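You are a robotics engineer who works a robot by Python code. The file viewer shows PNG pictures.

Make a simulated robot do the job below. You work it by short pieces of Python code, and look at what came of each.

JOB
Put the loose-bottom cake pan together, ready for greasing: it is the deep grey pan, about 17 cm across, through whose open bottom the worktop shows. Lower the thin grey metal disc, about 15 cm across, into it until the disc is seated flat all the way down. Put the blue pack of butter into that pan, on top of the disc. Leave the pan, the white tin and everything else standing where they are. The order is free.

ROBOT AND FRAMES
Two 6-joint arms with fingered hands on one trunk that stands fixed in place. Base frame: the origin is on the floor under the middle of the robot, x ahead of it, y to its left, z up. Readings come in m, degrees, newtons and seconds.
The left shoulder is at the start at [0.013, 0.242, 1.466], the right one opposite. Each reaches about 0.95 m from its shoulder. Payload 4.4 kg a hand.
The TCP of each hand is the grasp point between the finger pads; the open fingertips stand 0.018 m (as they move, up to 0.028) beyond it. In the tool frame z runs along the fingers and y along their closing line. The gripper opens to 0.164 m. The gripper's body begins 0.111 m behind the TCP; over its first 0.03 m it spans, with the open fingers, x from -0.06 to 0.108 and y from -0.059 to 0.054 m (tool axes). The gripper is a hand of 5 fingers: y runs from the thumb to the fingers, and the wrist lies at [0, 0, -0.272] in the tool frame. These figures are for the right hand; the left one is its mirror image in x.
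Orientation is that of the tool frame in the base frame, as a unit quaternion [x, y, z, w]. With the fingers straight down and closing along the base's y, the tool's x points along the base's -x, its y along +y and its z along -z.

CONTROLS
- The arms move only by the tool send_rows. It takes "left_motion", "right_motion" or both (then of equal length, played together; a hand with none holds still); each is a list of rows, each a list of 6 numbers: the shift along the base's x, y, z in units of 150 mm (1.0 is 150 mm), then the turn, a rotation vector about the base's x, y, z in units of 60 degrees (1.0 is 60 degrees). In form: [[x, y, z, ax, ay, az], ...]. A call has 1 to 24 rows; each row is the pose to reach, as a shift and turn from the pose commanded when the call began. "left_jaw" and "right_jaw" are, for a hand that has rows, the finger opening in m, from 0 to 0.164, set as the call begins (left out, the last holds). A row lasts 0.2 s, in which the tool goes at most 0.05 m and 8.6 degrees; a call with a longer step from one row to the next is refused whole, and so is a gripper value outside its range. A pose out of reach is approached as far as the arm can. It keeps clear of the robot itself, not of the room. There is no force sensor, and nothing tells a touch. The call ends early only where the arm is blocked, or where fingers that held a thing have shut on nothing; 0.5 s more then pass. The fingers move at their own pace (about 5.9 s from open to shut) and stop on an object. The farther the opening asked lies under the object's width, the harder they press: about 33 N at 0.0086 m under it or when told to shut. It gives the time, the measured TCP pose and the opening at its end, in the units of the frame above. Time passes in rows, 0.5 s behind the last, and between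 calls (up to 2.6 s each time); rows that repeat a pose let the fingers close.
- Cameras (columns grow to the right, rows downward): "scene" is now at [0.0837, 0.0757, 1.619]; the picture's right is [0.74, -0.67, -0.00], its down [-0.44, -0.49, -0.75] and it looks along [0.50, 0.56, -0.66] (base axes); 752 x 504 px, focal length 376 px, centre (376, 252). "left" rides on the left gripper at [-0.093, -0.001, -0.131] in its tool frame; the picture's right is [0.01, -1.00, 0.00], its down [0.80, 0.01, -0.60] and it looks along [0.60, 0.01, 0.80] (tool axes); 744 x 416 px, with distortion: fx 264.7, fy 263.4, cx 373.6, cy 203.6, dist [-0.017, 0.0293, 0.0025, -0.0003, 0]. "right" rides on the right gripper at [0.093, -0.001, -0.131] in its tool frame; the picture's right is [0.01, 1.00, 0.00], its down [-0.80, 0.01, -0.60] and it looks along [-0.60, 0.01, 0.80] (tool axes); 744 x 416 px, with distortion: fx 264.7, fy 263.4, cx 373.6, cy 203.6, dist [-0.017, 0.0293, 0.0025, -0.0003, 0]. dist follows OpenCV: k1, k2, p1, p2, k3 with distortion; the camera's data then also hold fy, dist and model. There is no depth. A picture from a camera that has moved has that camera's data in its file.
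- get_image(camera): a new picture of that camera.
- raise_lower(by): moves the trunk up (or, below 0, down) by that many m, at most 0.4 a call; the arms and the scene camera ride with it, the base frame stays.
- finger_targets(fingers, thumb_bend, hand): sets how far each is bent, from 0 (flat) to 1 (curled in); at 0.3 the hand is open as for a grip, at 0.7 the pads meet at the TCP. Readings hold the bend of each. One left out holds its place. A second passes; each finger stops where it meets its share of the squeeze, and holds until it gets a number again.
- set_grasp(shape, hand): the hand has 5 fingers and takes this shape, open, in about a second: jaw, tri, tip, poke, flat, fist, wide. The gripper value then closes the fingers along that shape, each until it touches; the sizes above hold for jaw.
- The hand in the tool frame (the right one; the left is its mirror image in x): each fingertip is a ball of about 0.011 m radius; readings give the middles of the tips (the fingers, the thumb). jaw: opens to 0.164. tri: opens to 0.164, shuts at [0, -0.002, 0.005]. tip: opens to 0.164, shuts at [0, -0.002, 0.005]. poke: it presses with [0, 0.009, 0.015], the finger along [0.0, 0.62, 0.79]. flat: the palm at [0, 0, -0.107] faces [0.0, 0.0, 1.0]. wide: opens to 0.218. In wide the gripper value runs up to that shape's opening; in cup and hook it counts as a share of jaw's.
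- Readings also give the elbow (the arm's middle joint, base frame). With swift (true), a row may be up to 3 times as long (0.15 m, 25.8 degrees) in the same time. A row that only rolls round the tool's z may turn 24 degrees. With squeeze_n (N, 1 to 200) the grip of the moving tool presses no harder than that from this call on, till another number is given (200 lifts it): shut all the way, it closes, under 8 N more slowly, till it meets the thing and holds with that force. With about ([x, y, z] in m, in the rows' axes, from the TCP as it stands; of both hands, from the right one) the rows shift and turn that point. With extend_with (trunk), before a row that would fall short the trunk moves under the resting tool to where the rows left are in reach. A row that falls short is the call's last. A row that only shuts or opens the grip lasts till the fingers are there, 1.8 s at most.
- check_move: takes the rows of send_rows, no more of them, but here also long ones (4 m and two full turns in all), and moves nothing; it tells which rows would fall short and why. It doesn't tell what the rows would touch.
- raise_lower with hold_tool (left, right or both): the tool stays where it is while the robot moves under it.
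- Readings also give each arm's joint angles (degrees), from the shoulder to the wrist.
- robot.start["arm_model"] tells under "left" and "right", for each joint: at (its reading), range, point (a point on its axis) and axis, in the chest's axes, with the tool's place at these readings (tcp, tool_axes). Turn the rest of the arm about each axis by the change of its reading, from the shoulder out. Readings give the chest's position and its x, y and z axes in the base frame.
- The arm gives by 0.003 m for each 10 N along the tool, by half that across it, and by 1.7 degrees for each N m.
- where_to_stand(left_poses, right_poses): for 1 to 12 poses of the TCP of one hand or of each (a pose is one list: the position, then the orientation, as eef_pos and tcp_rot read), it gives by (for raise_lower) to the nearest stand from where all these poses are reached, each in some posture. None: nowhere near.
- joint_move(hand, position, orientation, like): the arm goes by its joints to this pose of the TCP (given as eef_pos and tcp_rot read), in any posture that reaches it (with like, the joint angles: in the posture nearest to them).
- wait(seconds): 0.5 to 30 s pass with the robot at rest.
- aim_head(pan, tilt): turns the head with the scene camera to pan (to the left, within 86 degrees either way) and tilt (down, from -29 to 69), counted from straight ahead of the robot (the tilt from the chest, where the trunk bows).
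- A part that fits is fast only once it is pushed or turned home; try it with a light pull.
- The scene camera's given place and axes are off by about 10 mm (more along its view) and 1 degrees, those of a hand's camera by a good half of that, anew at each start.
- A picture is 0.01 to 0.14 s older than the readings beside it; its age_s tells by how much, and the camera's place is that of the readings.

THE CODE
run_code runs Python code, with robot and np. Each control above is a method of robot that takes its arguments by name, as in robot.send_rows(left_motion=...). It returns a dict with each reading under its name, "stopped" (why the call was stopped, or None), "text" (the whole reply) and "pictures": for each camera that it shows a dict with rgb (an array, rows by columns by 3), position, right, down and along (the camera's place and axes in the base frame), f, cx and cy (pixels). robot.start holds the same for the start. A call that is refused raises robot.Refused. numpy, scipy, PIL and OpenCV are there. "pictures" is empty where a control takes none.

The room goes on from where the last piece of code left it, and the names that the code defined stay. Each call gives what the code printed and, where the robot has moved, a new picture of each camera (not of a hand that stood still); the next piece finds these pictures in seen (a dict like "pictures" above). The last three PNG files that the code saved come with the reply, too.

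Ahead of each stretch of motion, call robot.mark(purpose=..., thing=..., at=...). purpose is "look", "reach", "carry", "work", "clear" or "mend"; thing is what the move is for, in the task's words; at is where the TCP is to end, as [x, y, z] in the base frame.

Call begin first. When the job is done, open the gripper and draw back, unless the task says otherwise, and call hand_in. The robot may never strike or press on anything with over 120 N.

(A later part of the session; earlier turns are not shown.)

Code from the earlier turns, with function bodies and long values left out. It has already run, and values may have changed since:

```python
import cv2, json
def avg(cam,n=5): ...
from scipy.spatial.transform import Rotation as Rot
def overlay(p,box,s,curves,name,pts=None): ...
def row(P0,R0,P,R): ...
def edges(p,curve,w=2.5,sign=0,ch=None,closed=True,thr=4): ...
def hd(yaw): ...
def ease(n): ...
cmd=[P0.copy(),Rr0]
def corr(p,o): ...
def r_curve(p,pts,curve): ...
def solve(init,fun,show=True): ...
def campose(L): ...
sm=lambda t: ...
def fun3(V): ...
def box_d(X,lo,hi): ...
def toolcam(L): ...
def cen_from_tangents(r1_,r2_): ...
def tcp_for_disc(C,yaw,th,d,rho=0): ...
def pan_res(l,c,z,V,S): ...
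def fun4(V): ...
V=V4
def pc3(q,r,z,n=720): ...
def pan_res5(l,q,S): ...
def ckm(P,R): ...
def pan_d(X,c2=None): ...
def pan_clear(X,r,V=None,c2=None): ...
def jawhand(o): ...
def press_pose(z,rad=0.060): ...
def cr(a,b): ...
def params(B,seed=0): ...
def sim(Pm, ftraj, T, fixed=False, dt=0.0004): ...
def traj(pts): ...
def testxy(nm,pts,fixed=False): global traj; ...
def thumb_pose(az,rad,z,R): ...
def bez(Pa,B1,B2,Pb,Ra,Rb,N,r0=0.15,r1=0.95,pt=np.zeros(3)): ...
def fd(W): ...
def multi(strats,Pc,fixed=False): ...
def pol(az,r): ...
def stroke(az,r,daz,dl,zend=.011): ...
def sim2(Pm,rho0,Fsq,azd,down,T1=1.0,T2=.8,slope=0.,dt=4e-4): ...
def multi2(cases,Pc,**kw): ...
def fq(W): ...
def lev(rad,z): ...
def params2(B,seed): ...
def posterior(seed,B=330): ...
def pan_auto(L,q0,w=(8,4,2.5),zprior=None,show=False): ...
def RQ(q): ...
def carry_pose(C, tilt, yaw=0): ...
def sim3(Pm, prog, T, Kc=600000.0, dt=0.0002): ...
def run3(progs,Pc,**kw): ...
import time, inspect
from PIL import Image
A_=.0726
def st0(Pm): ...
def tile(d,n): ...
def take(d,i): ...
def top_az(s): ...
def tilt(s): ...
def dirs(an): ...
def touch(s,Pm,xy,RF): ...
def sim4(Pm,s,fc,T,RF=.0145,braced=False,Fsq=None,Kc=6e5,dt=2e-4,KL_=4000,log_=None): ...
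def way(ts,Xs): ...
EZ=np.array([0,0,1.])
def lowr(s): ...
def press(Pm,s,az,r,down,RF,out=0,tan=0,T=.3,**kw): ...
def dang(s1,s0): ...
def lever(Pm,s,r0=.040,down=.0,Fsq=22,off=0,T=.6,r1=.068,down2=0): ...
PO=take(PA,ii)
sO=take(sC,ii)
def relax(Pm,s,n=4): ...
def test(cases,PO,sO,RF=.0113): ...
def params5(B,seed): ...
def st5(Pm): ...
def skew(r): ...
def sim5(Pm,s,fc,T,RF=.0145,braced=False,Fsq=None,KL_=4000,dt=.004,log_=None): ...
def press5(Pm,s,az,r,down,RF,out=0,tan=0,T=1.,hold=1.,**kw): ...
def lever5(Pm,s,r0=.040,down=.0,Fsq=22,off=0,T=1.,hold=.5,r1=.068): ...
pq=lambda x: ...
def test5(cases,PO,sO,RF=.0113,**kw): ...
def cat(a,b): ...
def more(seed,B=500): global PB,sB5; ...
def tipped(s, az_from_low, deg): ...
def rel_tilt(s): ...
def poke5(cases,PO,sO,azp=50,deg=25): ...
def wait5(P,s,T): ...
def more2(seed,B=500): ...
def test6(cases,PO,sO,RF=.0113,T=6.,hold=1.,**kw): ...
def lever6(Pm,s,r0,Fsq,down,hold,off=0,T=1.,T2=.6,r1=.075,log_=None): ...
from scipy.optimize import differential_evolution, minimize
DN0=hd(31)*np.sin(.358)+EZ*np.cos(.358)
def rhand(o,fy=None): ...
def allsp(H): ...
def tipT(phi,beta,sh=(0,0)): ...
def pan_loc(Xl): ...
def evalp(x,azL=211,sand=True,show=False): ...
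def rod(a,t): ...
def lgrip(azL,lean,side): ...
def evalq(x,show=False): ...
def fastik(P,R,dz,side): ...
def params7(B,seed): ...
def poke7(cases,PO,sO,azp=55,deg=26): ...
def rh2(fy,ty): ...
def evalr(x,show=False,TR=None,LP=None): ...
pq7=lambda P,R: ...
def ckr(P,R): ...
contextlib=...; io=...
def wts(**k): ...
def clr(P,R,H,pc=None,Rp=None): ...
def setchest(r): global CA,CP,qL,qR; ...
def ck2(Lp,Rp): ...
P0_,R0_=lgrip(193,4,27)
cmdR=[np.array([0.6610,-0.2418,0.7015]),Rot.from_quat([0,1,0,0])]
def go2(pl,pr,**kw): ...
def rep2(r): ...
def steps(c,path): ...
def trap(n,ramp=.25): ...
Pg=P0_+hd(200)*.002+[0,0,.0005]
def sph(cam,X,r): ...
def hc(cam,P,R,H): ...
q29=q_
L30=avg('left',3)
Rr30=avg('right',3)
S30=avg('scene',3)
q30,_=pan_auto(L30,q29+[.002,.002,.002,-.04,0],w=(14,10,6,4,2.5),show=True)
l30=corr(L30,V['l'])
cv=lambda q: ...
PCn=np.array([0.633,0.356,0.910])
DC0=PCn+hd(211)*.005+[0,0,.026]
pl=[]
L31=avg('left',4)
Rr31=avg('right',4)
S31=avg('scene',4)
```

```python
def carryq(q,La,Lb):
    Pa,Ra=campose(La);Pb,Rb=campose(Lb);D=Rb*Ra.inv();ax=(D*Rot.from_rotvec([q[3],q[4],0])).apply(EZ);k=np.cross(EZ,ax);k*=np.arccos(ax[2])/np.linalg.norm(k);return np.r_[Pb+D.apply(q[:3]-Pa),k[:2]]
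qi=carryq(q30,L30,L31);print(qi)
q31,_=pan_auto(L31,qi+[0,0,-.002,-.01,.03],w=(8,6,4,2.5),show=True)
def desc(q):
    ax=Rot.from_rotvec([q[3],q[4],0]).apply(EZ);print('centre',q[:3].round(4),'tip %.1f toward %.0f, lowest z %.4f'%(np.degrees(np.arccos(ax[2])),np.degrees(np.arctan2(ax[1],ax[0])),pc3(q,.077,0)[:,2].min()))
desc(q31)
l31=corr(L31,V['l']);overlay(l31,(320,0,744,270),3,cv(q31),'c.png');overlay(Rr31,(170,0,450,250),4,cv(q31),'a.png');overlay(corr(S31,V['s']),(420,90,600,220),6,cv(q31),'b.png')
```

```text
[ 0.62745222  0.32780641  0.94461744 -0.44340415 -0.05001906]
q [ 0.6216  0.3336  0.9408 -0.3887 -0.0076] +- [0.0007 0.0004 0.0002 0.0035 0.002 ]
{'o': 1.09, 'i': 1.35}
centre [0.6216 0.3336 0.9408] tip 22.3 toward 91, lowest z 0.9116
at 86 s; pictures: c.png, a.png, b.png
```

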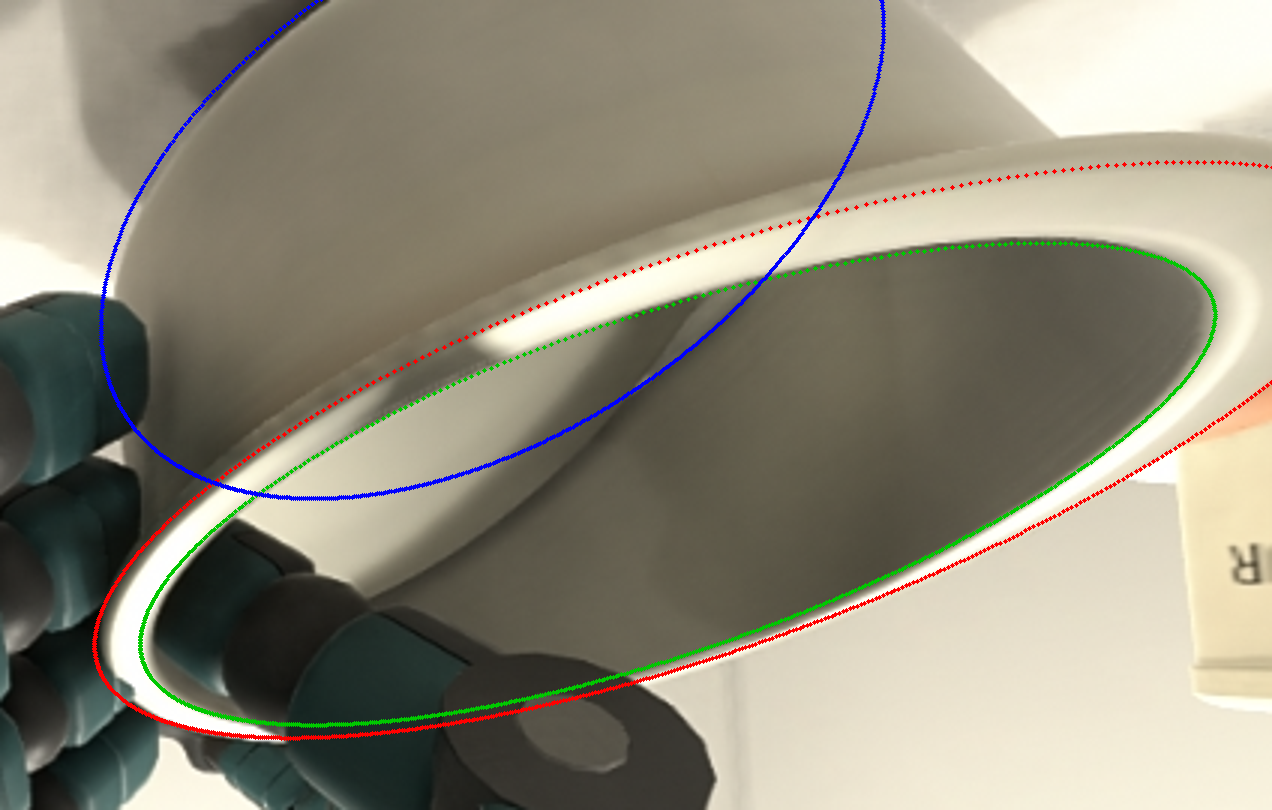

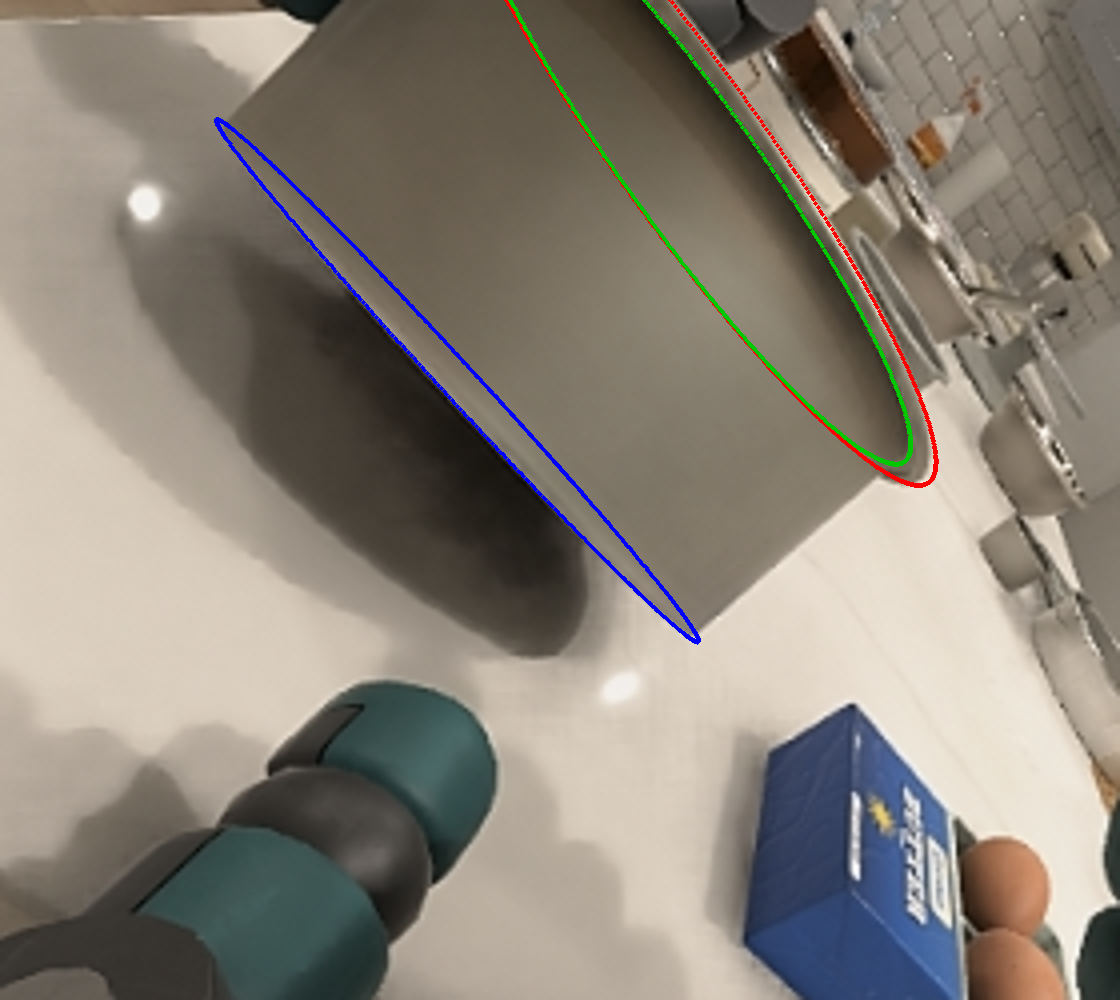

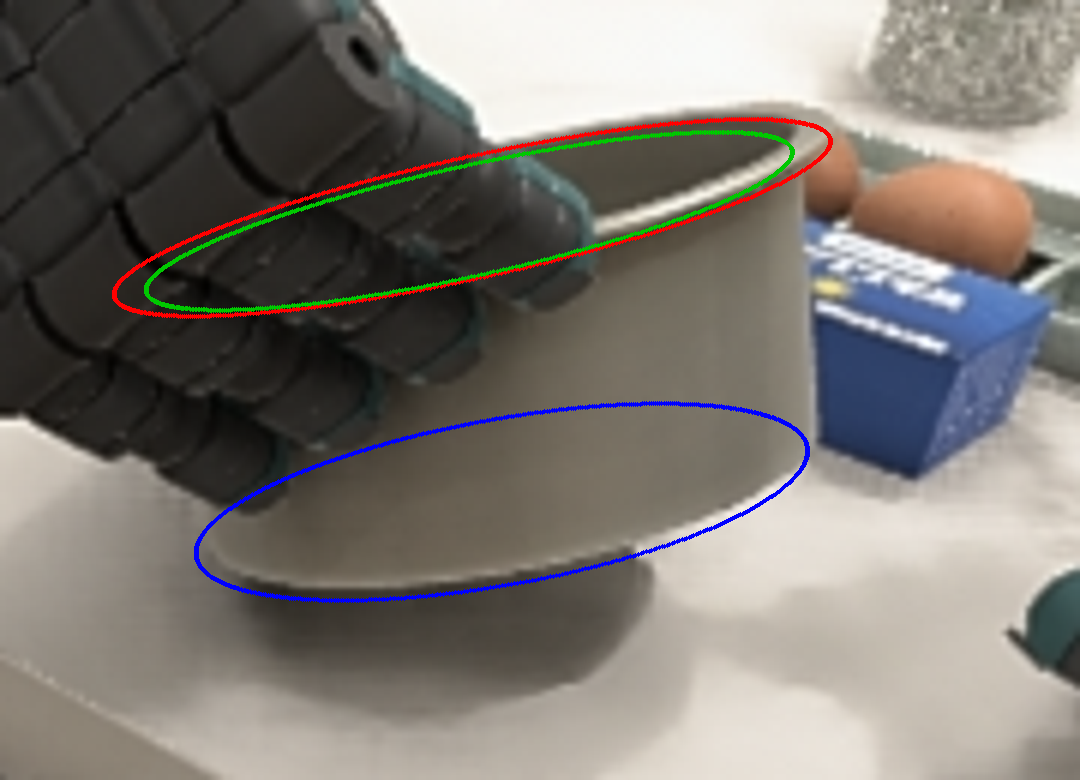

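```python
def TRq(q,yaw=0):
    Rw=Rot.from_rotvec([q[3],q[4],0])*Rot.from_rotvec([0,0,np.radians(yaw)]);return (lambda X:q[:3]+Rw.apply(X-PCn)),Rw
qe=np.array([.6235,.3335,.9402,-.40,.012]);desc(qe)
pv=pc3(qe,.077,0);pv=pv[pv[:,2].argmin()]
def extra(s):
    D=Rot.from_rotvec(hd(190)*np.radians(4.2*s));return (lambda X:pv+D.apply(X-pv)+np.array([.002,-.006,0])*s),D
Tx,Dx=extra(1);ax=(Dx*Rot.from_rotvec([qe[3],qe[4],0])).apply(EZ);k=np.cross(EZ,ax);k*=np.arccos(ax[2])/np.linalg.norm(k);qp=np.r_[Tx(qe[:3]),k[:2]];desc(qp)
LPp=(Tx(cmd[0]),Dx*cmd[1])
def ev(y,q,show=False,LP=None):
    x=np.r_[0,0,y,-.4,193,4,27,0,0];return evalr(x,show,TRq(q,3),LP or LPp)
def cost(y):
    with contextlib.redirect_stdout(io.StringIO()): P=ev(y,qp,True)[2]
    return ev(y,qp)+max(P[1]-.3315,0)*2
r_=differential_evolution(cost,[(86,94),(-5,8),(18,38),(.029,.04),(-.02,-.006),(.05,.11)],maxiter=60,popsize=8,seed=3,polish=False,tol=1e-4,recombination=.9);yr=r_.x
_,_,Pt,RR2,_=ev(yr,qp,True);print(Pt)
def clr2(P,R,H,q):
    T,Rw=TRq(q,3);o={}
    for k,(X,r) in H.items():
        W=P+R.apply(X);Xl=Rw.inv().apply(W-q[:3]);o[k]=round(float((pan_loc(Xl)-r).min()*1e3),1);o[k+'T']=round(float((box_d(W,[.495,.16,0],[2,2,.91])-r).min()*1e3))
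        if k=='thumb':
            d=Xl+PCn-DC0;h=d@DN0;rr=np.linalg.norm(d-h[:,None]*DN0,axis=1);o['disc']=round(float((np.hypot(h,np.maximum(rr-A_,0))-r).min()*1e3),1)
    return o
for q_ in (qp,qe):
    for dy in (-.1,-.08,-.06,-.04,-.02,0): print(dy,clr2(Pt+[0,dy,0]+RR2.apply([0,.003,0]),RR2,rhand(.0995),q_))
```

```text
centre [0.6235 0.3335 0.9402] tip 22.9 toward 88, lowest z 0.9102
centre [0.6251 0.3298 0.9452] tip 27.1 toward 90, lowest z 0.9102
[  0.      0.     86.037   3.193  22.632   0.029  -0.011   0.083  -0.4
 193.      4.     27.      0.      0.   ] 
   {'infingpan': 11, 'thumbtable': 11, 'upthumbpan': 12, 'inthumbpan': 14, 'touchthumbpan': 15, 'bodytable': 25, 'touchfingleft': 31, 'upfingleft': 31} ball [ 0.02  -0.001  0.002] gaps [0.0109 0.0007 0.0072 0.0163] 3 [ 0.074 -0.053  0.087] 
   R [-0.594 27.791 58.552  0.008] [ 4.917 49.125 65.361  0.038] L [78.26  83.326 93.191  0.133] L0 [ 67.501  89.006 114.506   0.154]
[0.66679277 0.32927196 0.99842583]
-0.1 {'thumb': 34.6, 'thumbT': 11, 'disc': 65.4, 'fing': 42.6, 'fingT': 111, 'body': 132.4, 'bodyT': 56}
-0.08 {'thumb': 24.5, 'thumbT': 11, 'disc': 52.8, 'fing': 26.0, 'fingT': 106, 'body': 112.6, 'bodyT': 41}
-0.06 {'thumb': 16.8, 'thumbT': 11, 'disc': 40.8, 'fing': 14.3, 'fingT': 104, 'body': 92.7, 'bodyT': 30}
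-0.04 {'thumb': 16.6, 'thumbT': 11, 'disc': 28.8, 'fing': 7.5, 'fingT': 104, 'body': 72.9, 'bodyT': 25}
-0.02 {'thumb': 17.2, 'thumbT': 11, 'disc': 16.8, 'fing': 8.2, 'fingT': 104, 'body': 53.1, 'bodyT': 25}
0 {'thumb': 14.2, 'thumbT': 11, 'disc': 4.8, 'fing': 10.9, 'fingT': 104, 'body': 33.5, 'bodyT': 25}
-0.1 {'thumb': 28.2, 'thumbT': 11, 'disc': 59.0, 'fing': 43.6, 'fingT': 111, 'body': 134.6, 'bodyT': 56}
-0.08 {'thumb': 16.0, 'thumbT': 11, 'disc': 46.0, 'fing': 29.4, 'fingT': 106, 'body': 114.9, 'bodyT': 41}
-0.06 {'thumb': 8.3, 'thumbT': 11, 'disc': 35.1, 'fing': 19.6, 'fingT': 104, 'body': 95.2, 'bodyT': 30}
-0.04 {'thumb': 7.3, 'thumbT': 11, 'disc': 24.2, 'fing': 15.3, 'fingT': 104, 'body': 75.6, 'bodyT': 25}
-0.02 {'thumb': 7.8, 'thumbT': 11, 'disc': 13.3, 'fing': 14.3, 'fingT': 104, 'body': 56.2, 'bodyT': 25}
0 {'thumb': 6.8, 'thumbT': 11, 'disc': 2.4, 'fing': 17.7, 'fingT': 104, 'body': 37.1, 'bodyT': 25}
at 86 s; pictures: none, as the robot has not moved
```

```python
Pin=Pt+RR2.apply([0,.0065,0])+[-.0005,0,.0025];n=14;pl=[];pr=[];rv=(RR2*cmdR[1].inv()).as_rotvec()
for i,s in enumerate(ease(n)):
    Tx,Dx=extra(sm(min(1,(i+1)/6)));pl.append((Tx(cmd[0]),Dx*cmd[1]));b=sm(min(1,(i+1)/6))
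    pr.append((cmdR[0]+(Pin-cmdR[0])*[b,s,b],Rot.from_rotvec(rv*b)*cmdR[1]))
print([min(clr2(P-[0,0,.0025],R,rhand(.107),qp).values()) for P,R in pr])
t_=robot.check_move(left_motion=[row(*cmd,*x) for x in pl],right_motion=[row(*cmdR,*x) for x in pr])['text'].split('\n')[0];print(t_)
if t_.startswith('every'):
    robot.mark(purpose='mend',thing='thin grey metal disc',at=Pin.tolist())
    r32=go2(pl,pr,right_jaw=0.107)
    L32=avg('left',4);Rr32=avg('right',4);S32=avg('scene',4)
```

```text
[26, 23, 20, 17, 15, 14, 14, 14, 14, 14, 14, 13.3, 8.7, 5.2]
every row is in reach
stopped None t 89.7 pos [0.5513, 0.3377, 1.0118] w 0.0026 bend [0.7, 0.73] q [35.5, 78.5, 0.0, 91.3, 124.4, -84.5, -138.9]
 tips [[-0.0432, 0.0108, 0.0058], [-0.0143, 0.0115, 0.0053], [0.0132, 0.0111, 0.0051], [0.0428, 0.0108, 0.0059], [-0.0002, -0.0117, 0.0004]]
 err mm [0.7 0.4 3. ] deg [ 1.14 -0.33  0.64] chest [0.0351, 0.0055, 1.066]
RIGHT [0.6679, 0.3312, 1.0046] w 0.1068 [0.44, 0.44] [74.2, -10.4, 0.0, 47.4, 80.0, -60.2, -42.2] 
 tips [[0.0433, 0.0637, 0.0066], [0.014, 0.0639, 0.0065], [-0.0139, 0.0633, 0.0059], [-0.043, 0.0648, 0.0073], [0.0001, -0.0681, 0.0029]] 
 err mm [-0.9  1.8 -2.3] deg [0.1  0.37 0.02]
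at 90 s; pictures: scene, right, left
```

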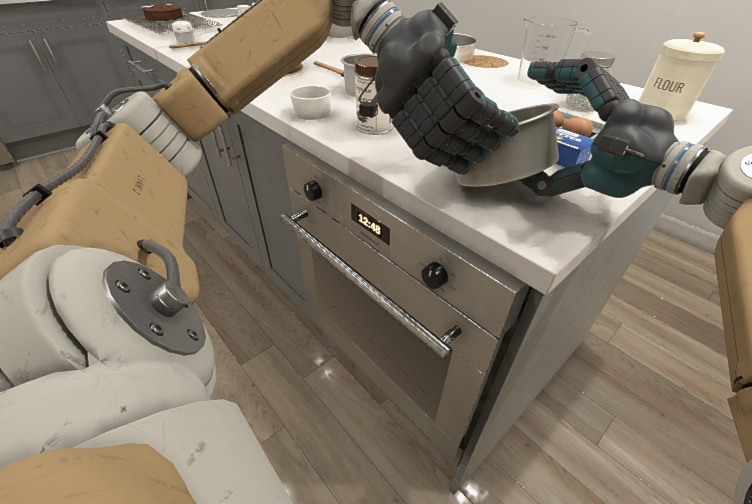

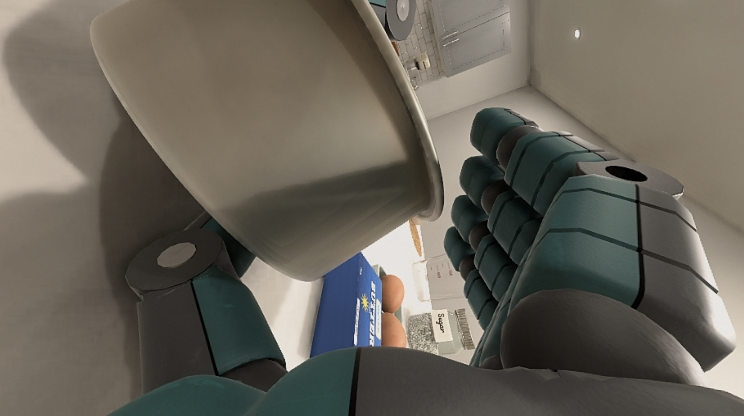

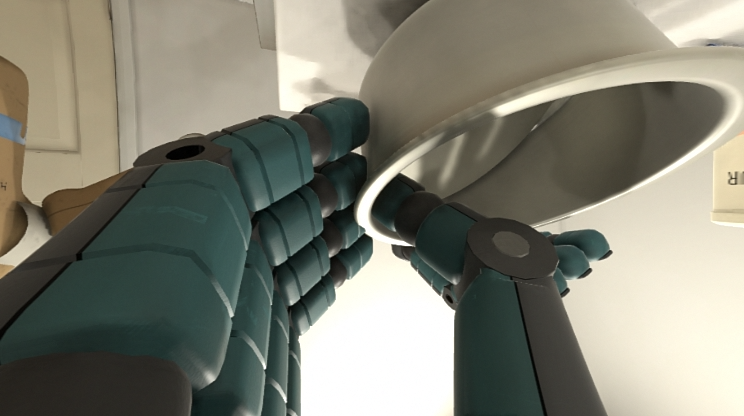

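```python
q32=carryq(qe,L31,L32);desc(q32)
q32l,_=pan_auto(L32,carryq(q31,L31,L32),w=(5,4,2.5));desc(q32l)
PRm,RRm=np.array(r32['right_eef_pos']),Rot.from_quat(r32['right_tcp_rot'])
overlay(Rr32,(60,0,560,330),3,cv(q32)+hc(Rr32,PRm,RRm,rh2(.064,-.068))[:2],'a.png')
for fy in (.064,.058,.054,.05,.046,.042):
    X,r=rh2(fy,-.068)['fing'];Xl=TRq(q32)[1].inv().apply(PRm+RRm.apply(X)-q32[:3]);d=np.hypot(np.maximum(np.abs(np.hypot(Xl[:,0],Xl[:,1])-.0755)-.0015,0),np.maximum(Xl[:,2]-.075,0))-r
    print(fy,(d.reshape(4,28).min(1)*1e3).round(1),d.reshape(4,28).argmin(1),((pan_loc(Xl)-r).min()*1e3).round(1))
for ty in (-.068,-.062,-.056,-.05,-.044,-.038): print(ty,clr2(PRm,RRm,rh2(.05,ty),q32),TRq(q32)[1].inv().apply(PRm+RRm.apply([0,ty,.003])-q32[:3]).round(4))
```

```text
centre [0.6239 0.3305 0.9452] tip 26.7 toward 90, lowest z 0.9106
centre [0.6233 0.331  0.9459] tip 25.7 toward 93, lowest z 0.9125
0.064 [31.9 22.1 24.6 32. ] [ 0  0  6 10] 17.3
0.058 [27.2 16.2 20.2 28.4] [0 0 6 9] 12.1
0.054 [24.3 12.2 17.3 26. ] [0 0 6 9] 8.5
0.05 [21.6  8.3 14.4 23.7] [0 0 6 9] 5.1
0.046 [19.1  4.4 11.7 21.5] [0 0 6 9] 1.7
0.042 [17.   0.5  9.1 19.4] [0 0 6 9] -1.5
-0.068 {'thumb': 10.3, 'thumbT': 14, 'disc': 4.2, 'fing': 5.1, 'fingT': 107, 'body': 32.9, 'bodyT': 28} [ 0.0174  0.0033 -0.0019]
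-0.062 {'thumb': 10.0, 'thumbT': 15, 'disc': -0.7, 'fing': 5.1, 'fingT': 107, 'body': 32.9, 'bodyT': 28} [0.0198 0.0009 0.0031]
-0.056 {'thumb': 9.2, 'thumbT': 16, 'disc': -5.6, 'fing': 5.1, 'fingT': 107, 'body': 32.9, 'bodyT': 28} [ 0.0221 -0.0014  0.0081]
-0.05 {'thumb': 8.1, 'thumbT': 17, 'disc': -10.5, 'fing': 5.1, 'fingT': 107, 'body': 32.9, 'bodyT': 28} [ 0.0245 -0.0038  0.0131]
-0.044 {'thumb': 6.8, 'thumbT': 18, 'disc': -13.6, 'fing': 5.1, 'fingT': 107, 'body': 32.9, 'bodyT': 28} [ 0.0268 -0.0061  0.0181]
-0.038 {'thumb': 4.7, 'thumbT': 20, 'disc': -14.5, 'fing': 5.1, 'fingT': 107, 'body': 32.9, 'bodyT': 28} [ 0.0292 -0.0085  0.023 ]
at 90 s; pictures: a.png
```

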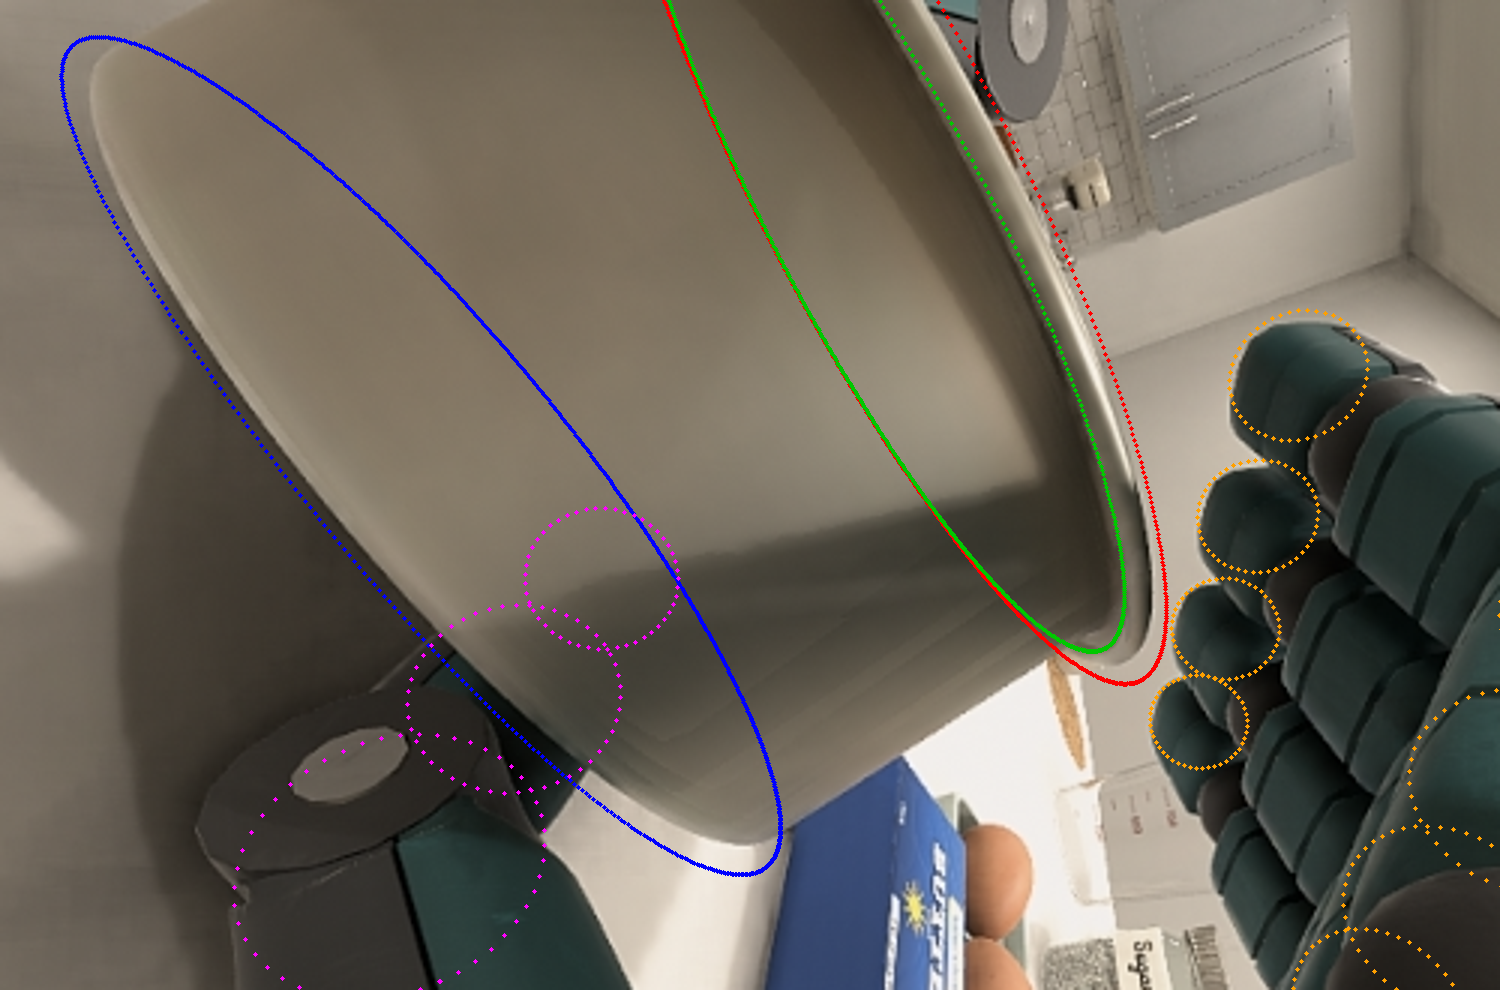

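```python
robot.mark(purpose='mend',thing='thin grey metal disc',at=cmdR[0].tolist())
r33=rep2(robot.finger_targets(fingers=0.555,thumb_bend=0.52,hand='right'))
L33=avg('left',4);Rr33=avg('right',4);S33=avg('scene',4)
im=np.concatenate([cv2.resize(np.asarray(x['rgb'],np.float32)[60:250,340:744],None,fx=3,fy=3,interpolation=cv2.INTER_LANCZOS4) for x in (L32,L33)],0)
Image.fromarray(np.clip(im,0,255).astype(np.uint8)).save('a.png')
```

```text
stopped None t 90.9 pos [0.5517, 0.339, 1.0114] w 0.0029 bend [0.7, 0.73] q [35.1, 78.8, 0.0, 91.3, 124.8, -83.9, -139.3]
 tips [[-0.0432, 0.0108, 0.0058], [-0.0143, 0.0115, 0.0053], [0.0132, 0.0111, 0.0051], [0.0428, 0.0108, 0.0059], [-0.0002, -0.0117, 0.0004]]
 err mm [1.1 1.7 2.6] deg [ 1.07 -0.6   0.69] chest [0.0347, 0.0045, 1.0649]
RIGHT [0.6702, 0.3294, 1.0038] w 0.0935 [0.54, 0.5] [74.5, -10.1, 0.0, 47.1, 79.5, -60.8, -42.4] 
 tips [[0.0426, 0.0424, 0.0069], [0.0143, 0.0431, 0.0077], [-0.0141, 0.0423, 0.0075], [-0.0434, 0.0431, 0.0071], [-0.0002, -0.056, 0.0034]] 
 err mm [ 1.4 -0.  -3.1] deg [-0.77 -0.17  0.29]
at 91 s; pictures: scene, right, a.png
```

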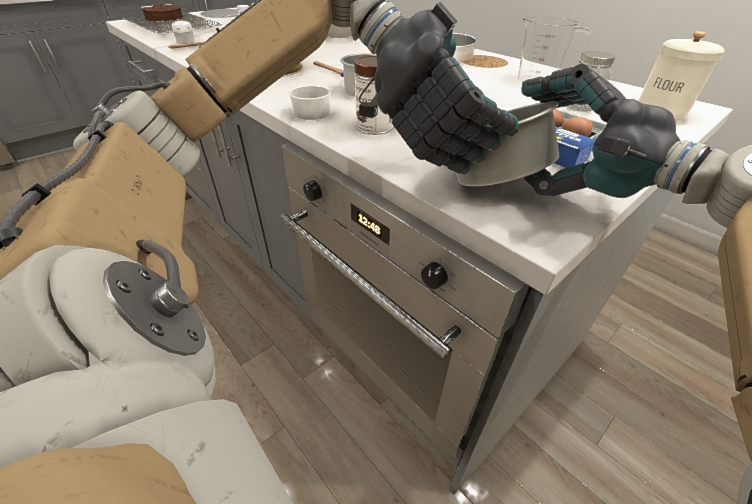

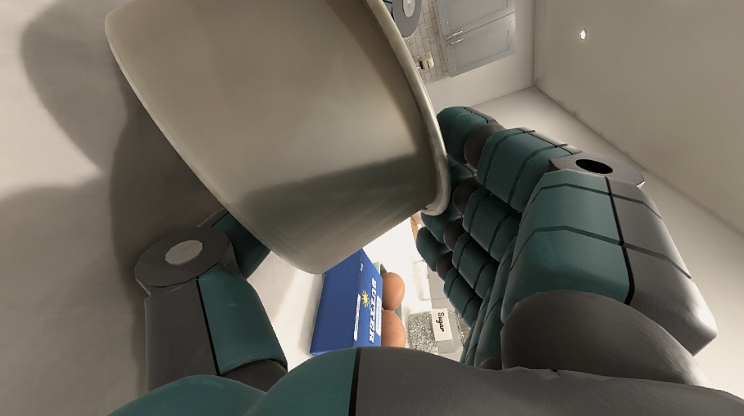

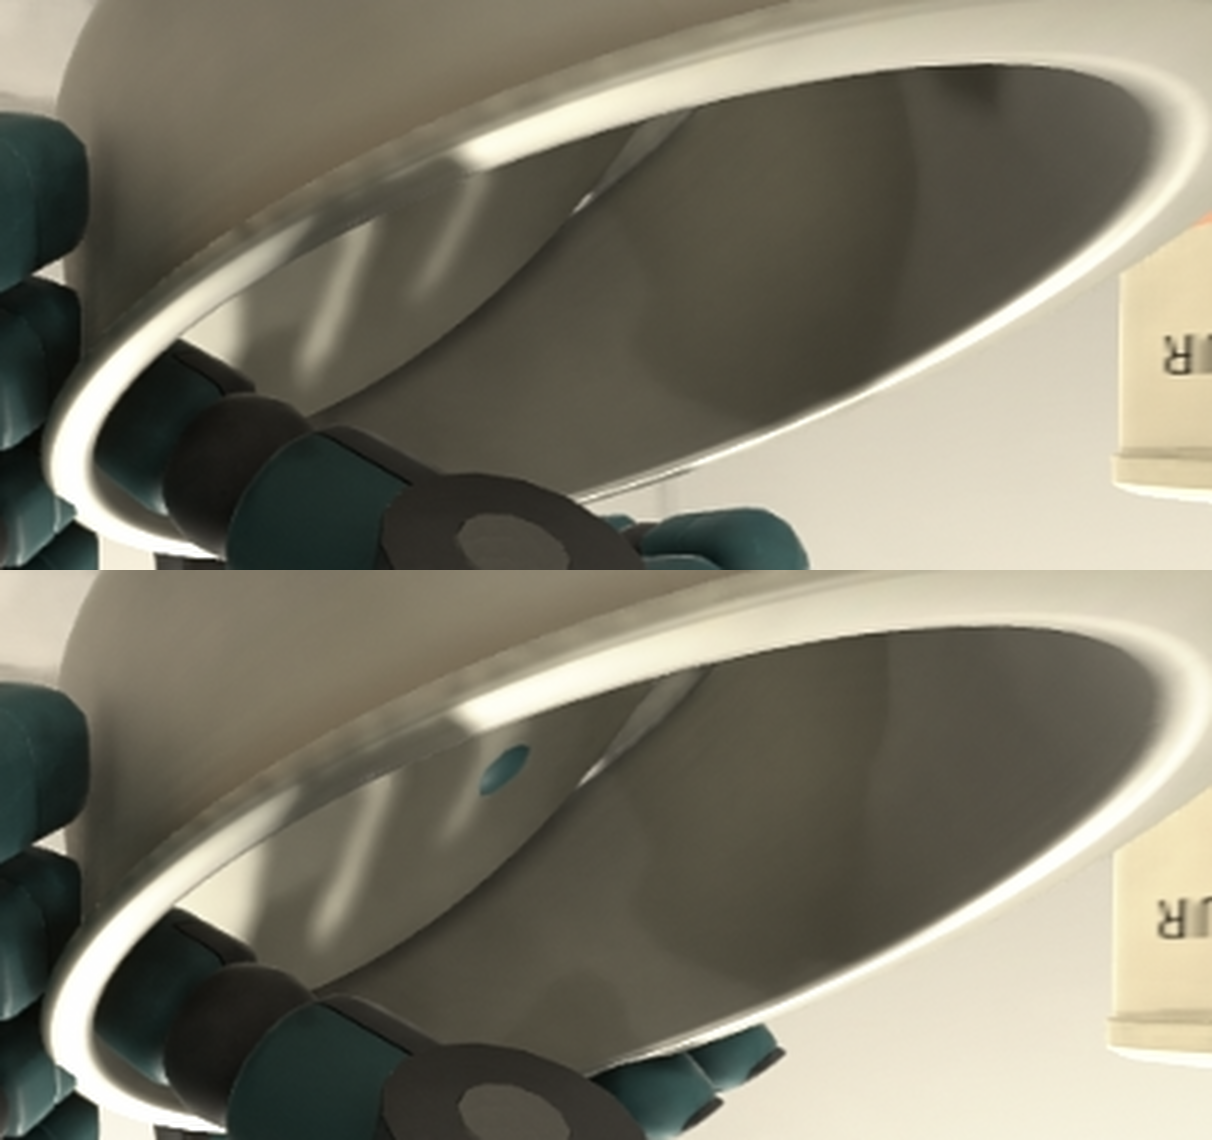

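```python
r34=rep2(robot.finger_targets(fingers=0.568,thumb_bend=0.548,hand='right'))
L34=avg('left',4);Rr34=avg('right',4)
def cmp(*Ls):
    im=np.concatenate([cv2.resize(np.asarray(x['rgb'],np.float32)[60:250,340:744],None,fx=3,fy=3,interpolation=cv2.INTER_LANCZOS4) for x in Ls],0);Image.fromarray(np.clip(im,0,255).astype(np.uint8)).save('a.png')
cmp(L33,L34)
```

```text
stopped None t 92.2 pos [0.5504, 0.3398, 1.0113] w 0.003 bend [0.7, 0.73] q [35.3, 78.8, 0.0, 91.2, 124.5, -84.3, -139.2]
 tips [[-0.0432, 0.0108, 0.0058], [-0.0143, 0.0115, 0.0053], [0.0132, 0.0111, 0.0051], [0.0428, 0.0108, 0.0059], [-0.0002, -0.0117, 0.0004]]
 err mm [-0.2  2.5  2.5] deg [ 1.21 -0.5   0.84] chest [0.0344, 0.0041, 1.0649]
RIGHT [0.6714, 0.3288, 1.0064] w 0.0926 [0.56, 0.5] [74.7, -10.1, 0.0, 47.0, 79.6, -60.8, -42.4] 
 tips [[0.0428, 0.0404, 0.0068], [0.0137, 0.0396, 0.0063], [-0.0141, 0.041, 0.0066], [-0.043, 0.0405, 0.0073], [0.0003, -0.0577, 0.003]] 
 err mm [ 2.6 -0.6 -0.5] deg [-0.69 -0.19  0.28]
at 92 s; pictures: scene, a.png
```

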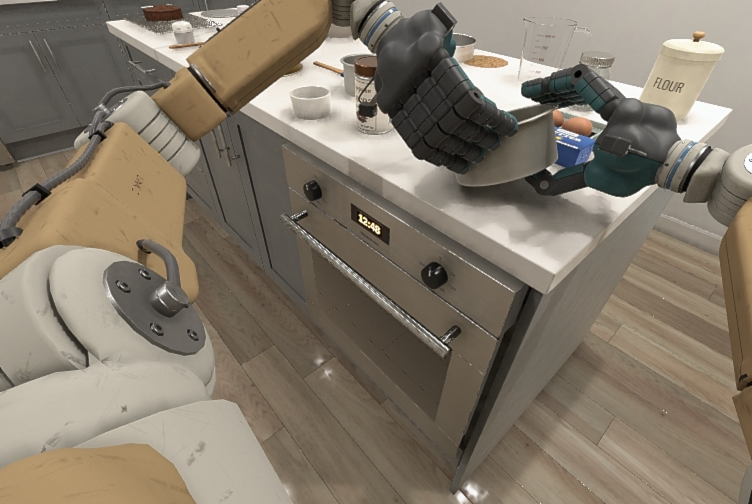

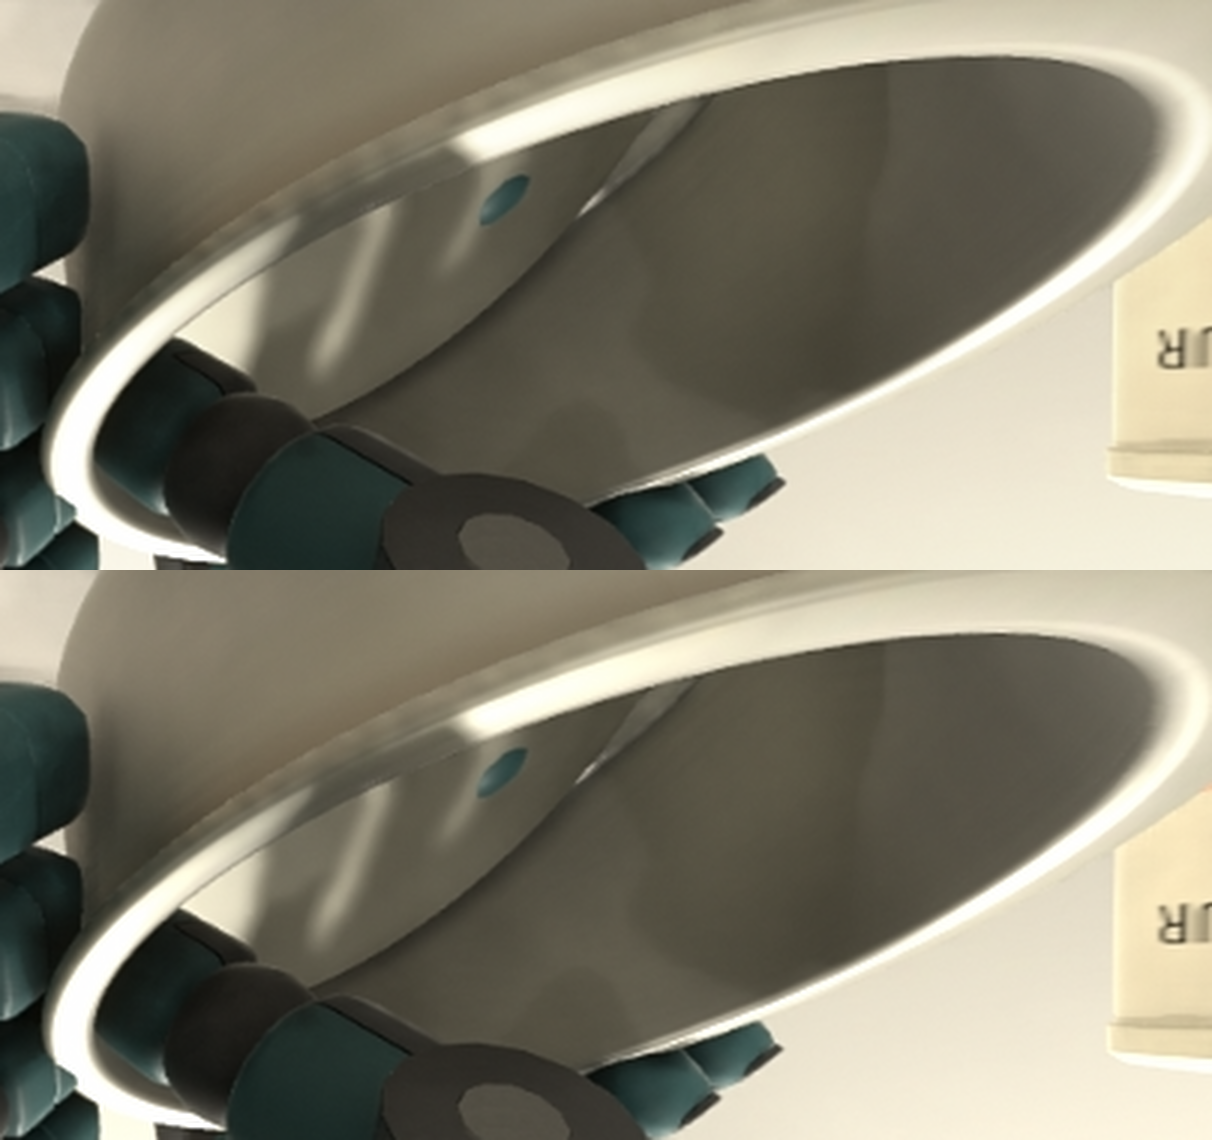

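```python
r35=rep2(robot.wait(seconds=4))
L35=avg('left',4);Rr35=avg('right',4);cmp(L34,L35)
```

```text
stopped None t 96.2 pos [0.5503, 0.3398, 1.0113] w 0.0021 bend [0.7, 0.73] q [35.3, 78.8, 0.0, 91.2, 124.5, -84.4, -139.2]
 tips [[-0.0432, 0.0108, 0.0058], [-0.0143, 0.0115, 0.0053], [0.0132, 0.0111, 0.0051], [0.0428, 0.0108, 0.0059], [0.0001, -0.0103, 0.0017]]
 err mm [-0.3  2.5  2.5] deg [ 1.41 -0.4   0.61] chest [0.0344, 0.0041, 1.0649]
RIGHT [0.6715, 0.3287, 1.0064] w 0.0925 [0.56, 0.5] [74.7, -10.1, 0.0, 46.9, 79.7, -60.8, -42.4] 
 tips [[0.0428, 0.0404, 0.0068], [0.0137, 0.0396, 0.0063], [-0.0139, 0.0404, 0.0067], [-0.043, 0.0405, 0.0073], [0.0003, -0.0577, 0.003]] 
 err mm [ 2.7 -0.7 -0.5] deg [-0.77 -0.17  0.29]
at 96 s; pictures: scene, a.png
```

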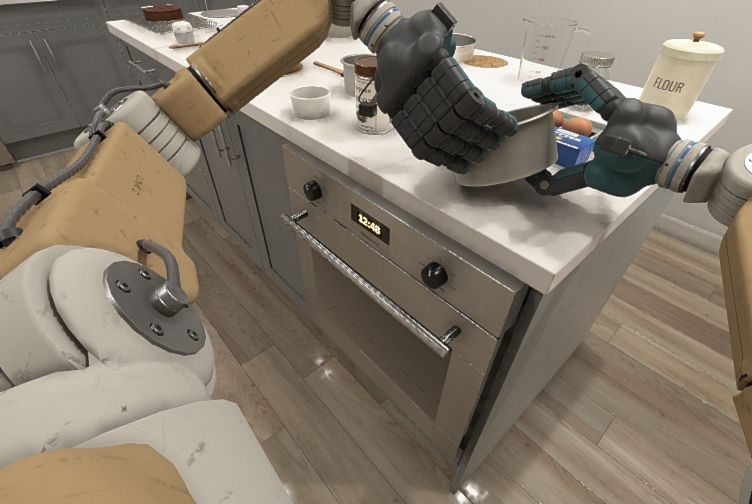

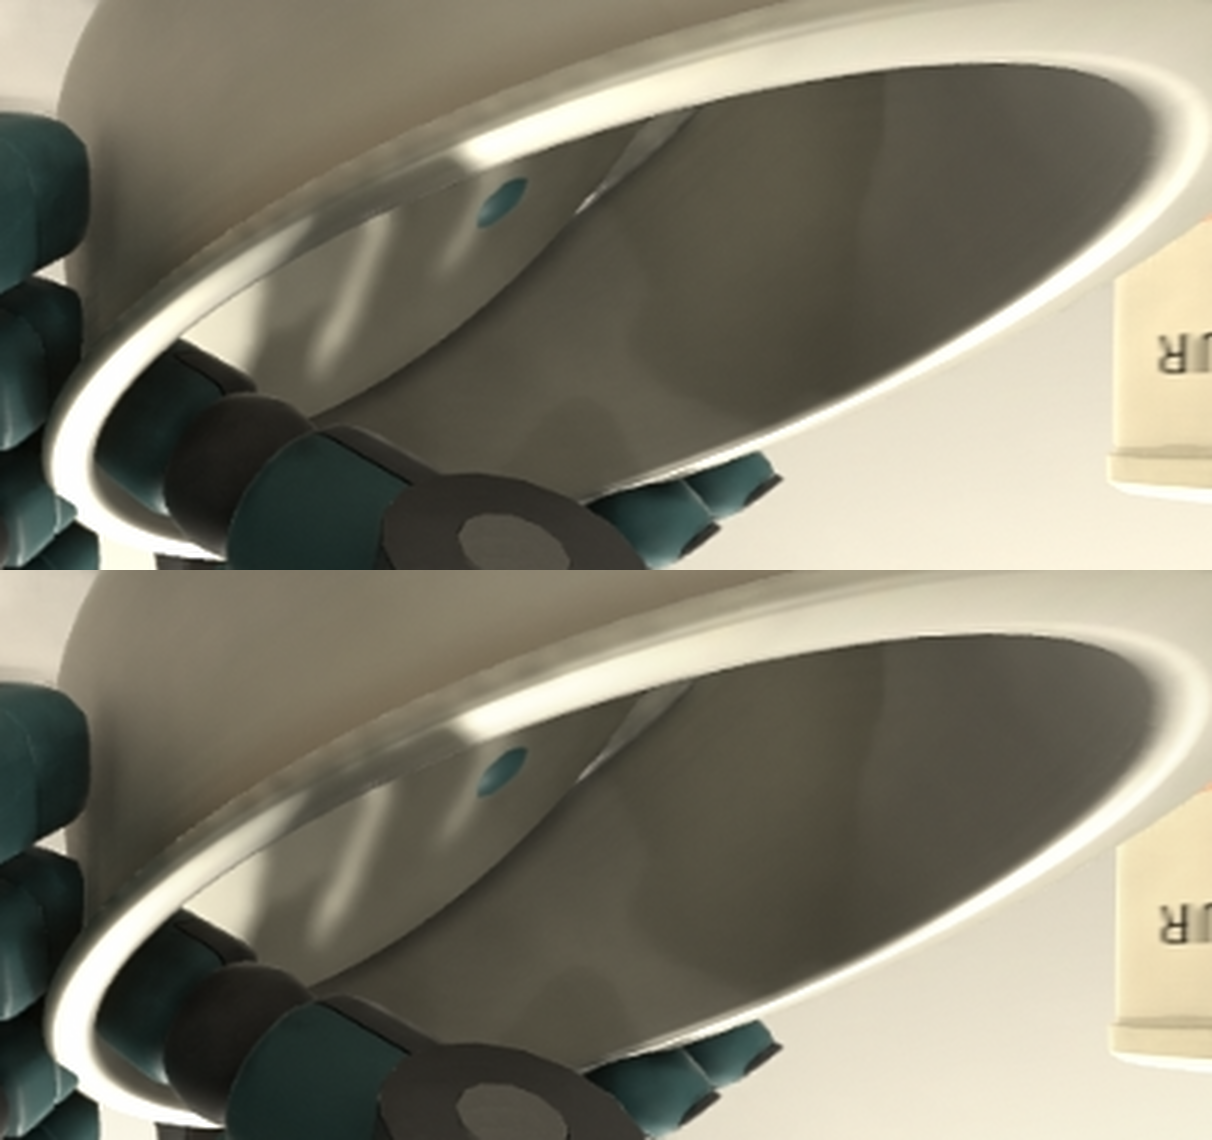

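```python
sO2,_=press(PO,sO,0,.058,.012,.0145);j=np.flatnonzero(~sO2['done']);PO2,sO2=take(PO,j),take(sO2,j)
def poke4(cases,PO,sO):
    n_=len(PO['h']);C=np.repeat(np.array(cases),n_,0);Pm=tile(PO,len(cases));s1=tile(sO,len(cases));lo=top_az(s1)+np.pi;v_=dirs(lo+np.pi/2);u_=np.cross(v_,s1['m'])
    X=s1['c']+u_*C[:,:1]+v_*C[:,1:2]-s1['m']*(.0145+Pm['t']/2+.0005)[:,None];Y=X+(EZ+dirs(lo)*C[:,3:4]+v_*C[:,4:5])*C[:,2:3];Z=X-EZ*.025;lg=[]
    s2,i=sim4(Pm,s1,way([0,.5,.6,1.,9],[X,Y,Y,Z,Z]),1.4,braced=True,log_=lg)
    for j,k in enumerate(cases):
        sl=slice(j*n_,(j+1)*n_);print(k,'ok %.2f'%(tilt(s2)[sl]<17).mean(),'F',pq(i['F'][sl]),'tilt',pq(tilt(s2)[sl])[1:])
poke4([(u,v,.018,.13,-.45) for u,v in [(.028,-.012),(.045,-.02),(.012,-.01),(0,-.005),(-.015,0),(.015,-.03),(.0,-.025),(-.013,-.03),(.025,-.04),(-.02,-.015)]],PO2,sO2)
```

```text
(0.028, -0.012, 0.018, 0.13, -0.45) ok 0.90 F [ 6.8 14.7 23.2 34.5 41.1] tilt [12.6 12.6 12.6 20.1]
(0.045, -0.02, 0.018, 0.13, -0.45) ok 1.00 F [ 6.7 13.  20.1 30.5 36.4] tilt [12.6 12.6 12.6 12.6]
(0.012, -0.01, 0.018, 0.13, -0.45) ok 0.83 F [ 6.5 12.7 26.5 32.9 43.5] tilt [12.6 12.6 12.6 21.6]
(0, -0.005, 0.018, 0.13, -0.45) ok 0.33 F [ 6.6 13.1 26.7 32.1 36.9] tilt [12.6 19.8 20.2 20.7]
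(-0.015, 0, 0.018, 0.13, -0.45) ok 0.07 F [ 6.  11.9 21.8 26.  30.5] tilt [19.9 20.3 20.5 20.9]
(0.015, -0.03, 0.018, 0.13, -0.45) ok 0.70 F [ 4.8 10.4 22.9 37.5 44.1] tilt [12.6 12.6 20.  20.6]
(0.0, -0.025, 0.018, 0.13, -0.45) ok 0.50 F [ 4.8  9.5 22.9 34.2 46.3] tilt [12.6 15.4 20.2 20.7]
(-0.013, -0.03, 0.018, 0.13, -0.45) ok 0.13 F [ 4.4  8.5 19.7 28.8 41.1] tilt [20.  20.3 20.6 27.1]
(0.025, -0.04, 0.018, 0.13, -0.45) ok 0.73 F [ 4.4  9.7 19.9 32.5 39.1] tilt [12.6 12.6 17.7 20.2]
(-0.02, -0.015, 0.018, 0.13, -0.45) ok 0.00 F [ 5.1 10.1 21.  31.1 33.9] tilt [20.1 20.5 20.8 25.7]
at 96 s; pictures: none, as the robot has not moved
```

```python
r36=go2(None,[(cmdR[0],cmdR[1])],right_jaw=0.06)
L36=avg('left',4);Rr36=avg('right',4);cmp(L35,L36)
```

```text
stopped None t 101.3 pos [0.5503, 0.3398, 1.0114] w 0.0022 bend [0.7, 0.73] q [35.3, 78.8, 0.0, 91.3, 124.5, -84.4, -139.2]
 tips [[-0.0432, 0.0108, 0.0058], [-0.0143, 0.0115, 0.0053], [0.0132, 0.0111, 0.0051], [0.0428, 0.0108, 0.0059], [0.0001, -0.0103, 0.0017]]
 err mm [-0.3  2.5  2.6] deg [ 1.22 -0.39  0.68] chest [0.0344, 0.0042, 1.0649]
RIGHT [0.6713, 0.3289, 1.0059] w 0.0714 [0.56, 0.5] [74.7, -10.1, 0.0, 46.9, 79.6, -60.8, -42.4] 
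 tips [[0.0427, 0.0414, 0.0067], [0.0137, 0.0417, 0.0066], [-0.0142, 0.0405, 0.0068], [-0.0434, 0.0413, 0.0062], [0.0003, -0.0577, 0.003]] 
 err mm [ 2.5 -0.5 -1. ] deg [-0.93 -0.    0.32]
at 103 s; pictures: scene, right, a.png
```

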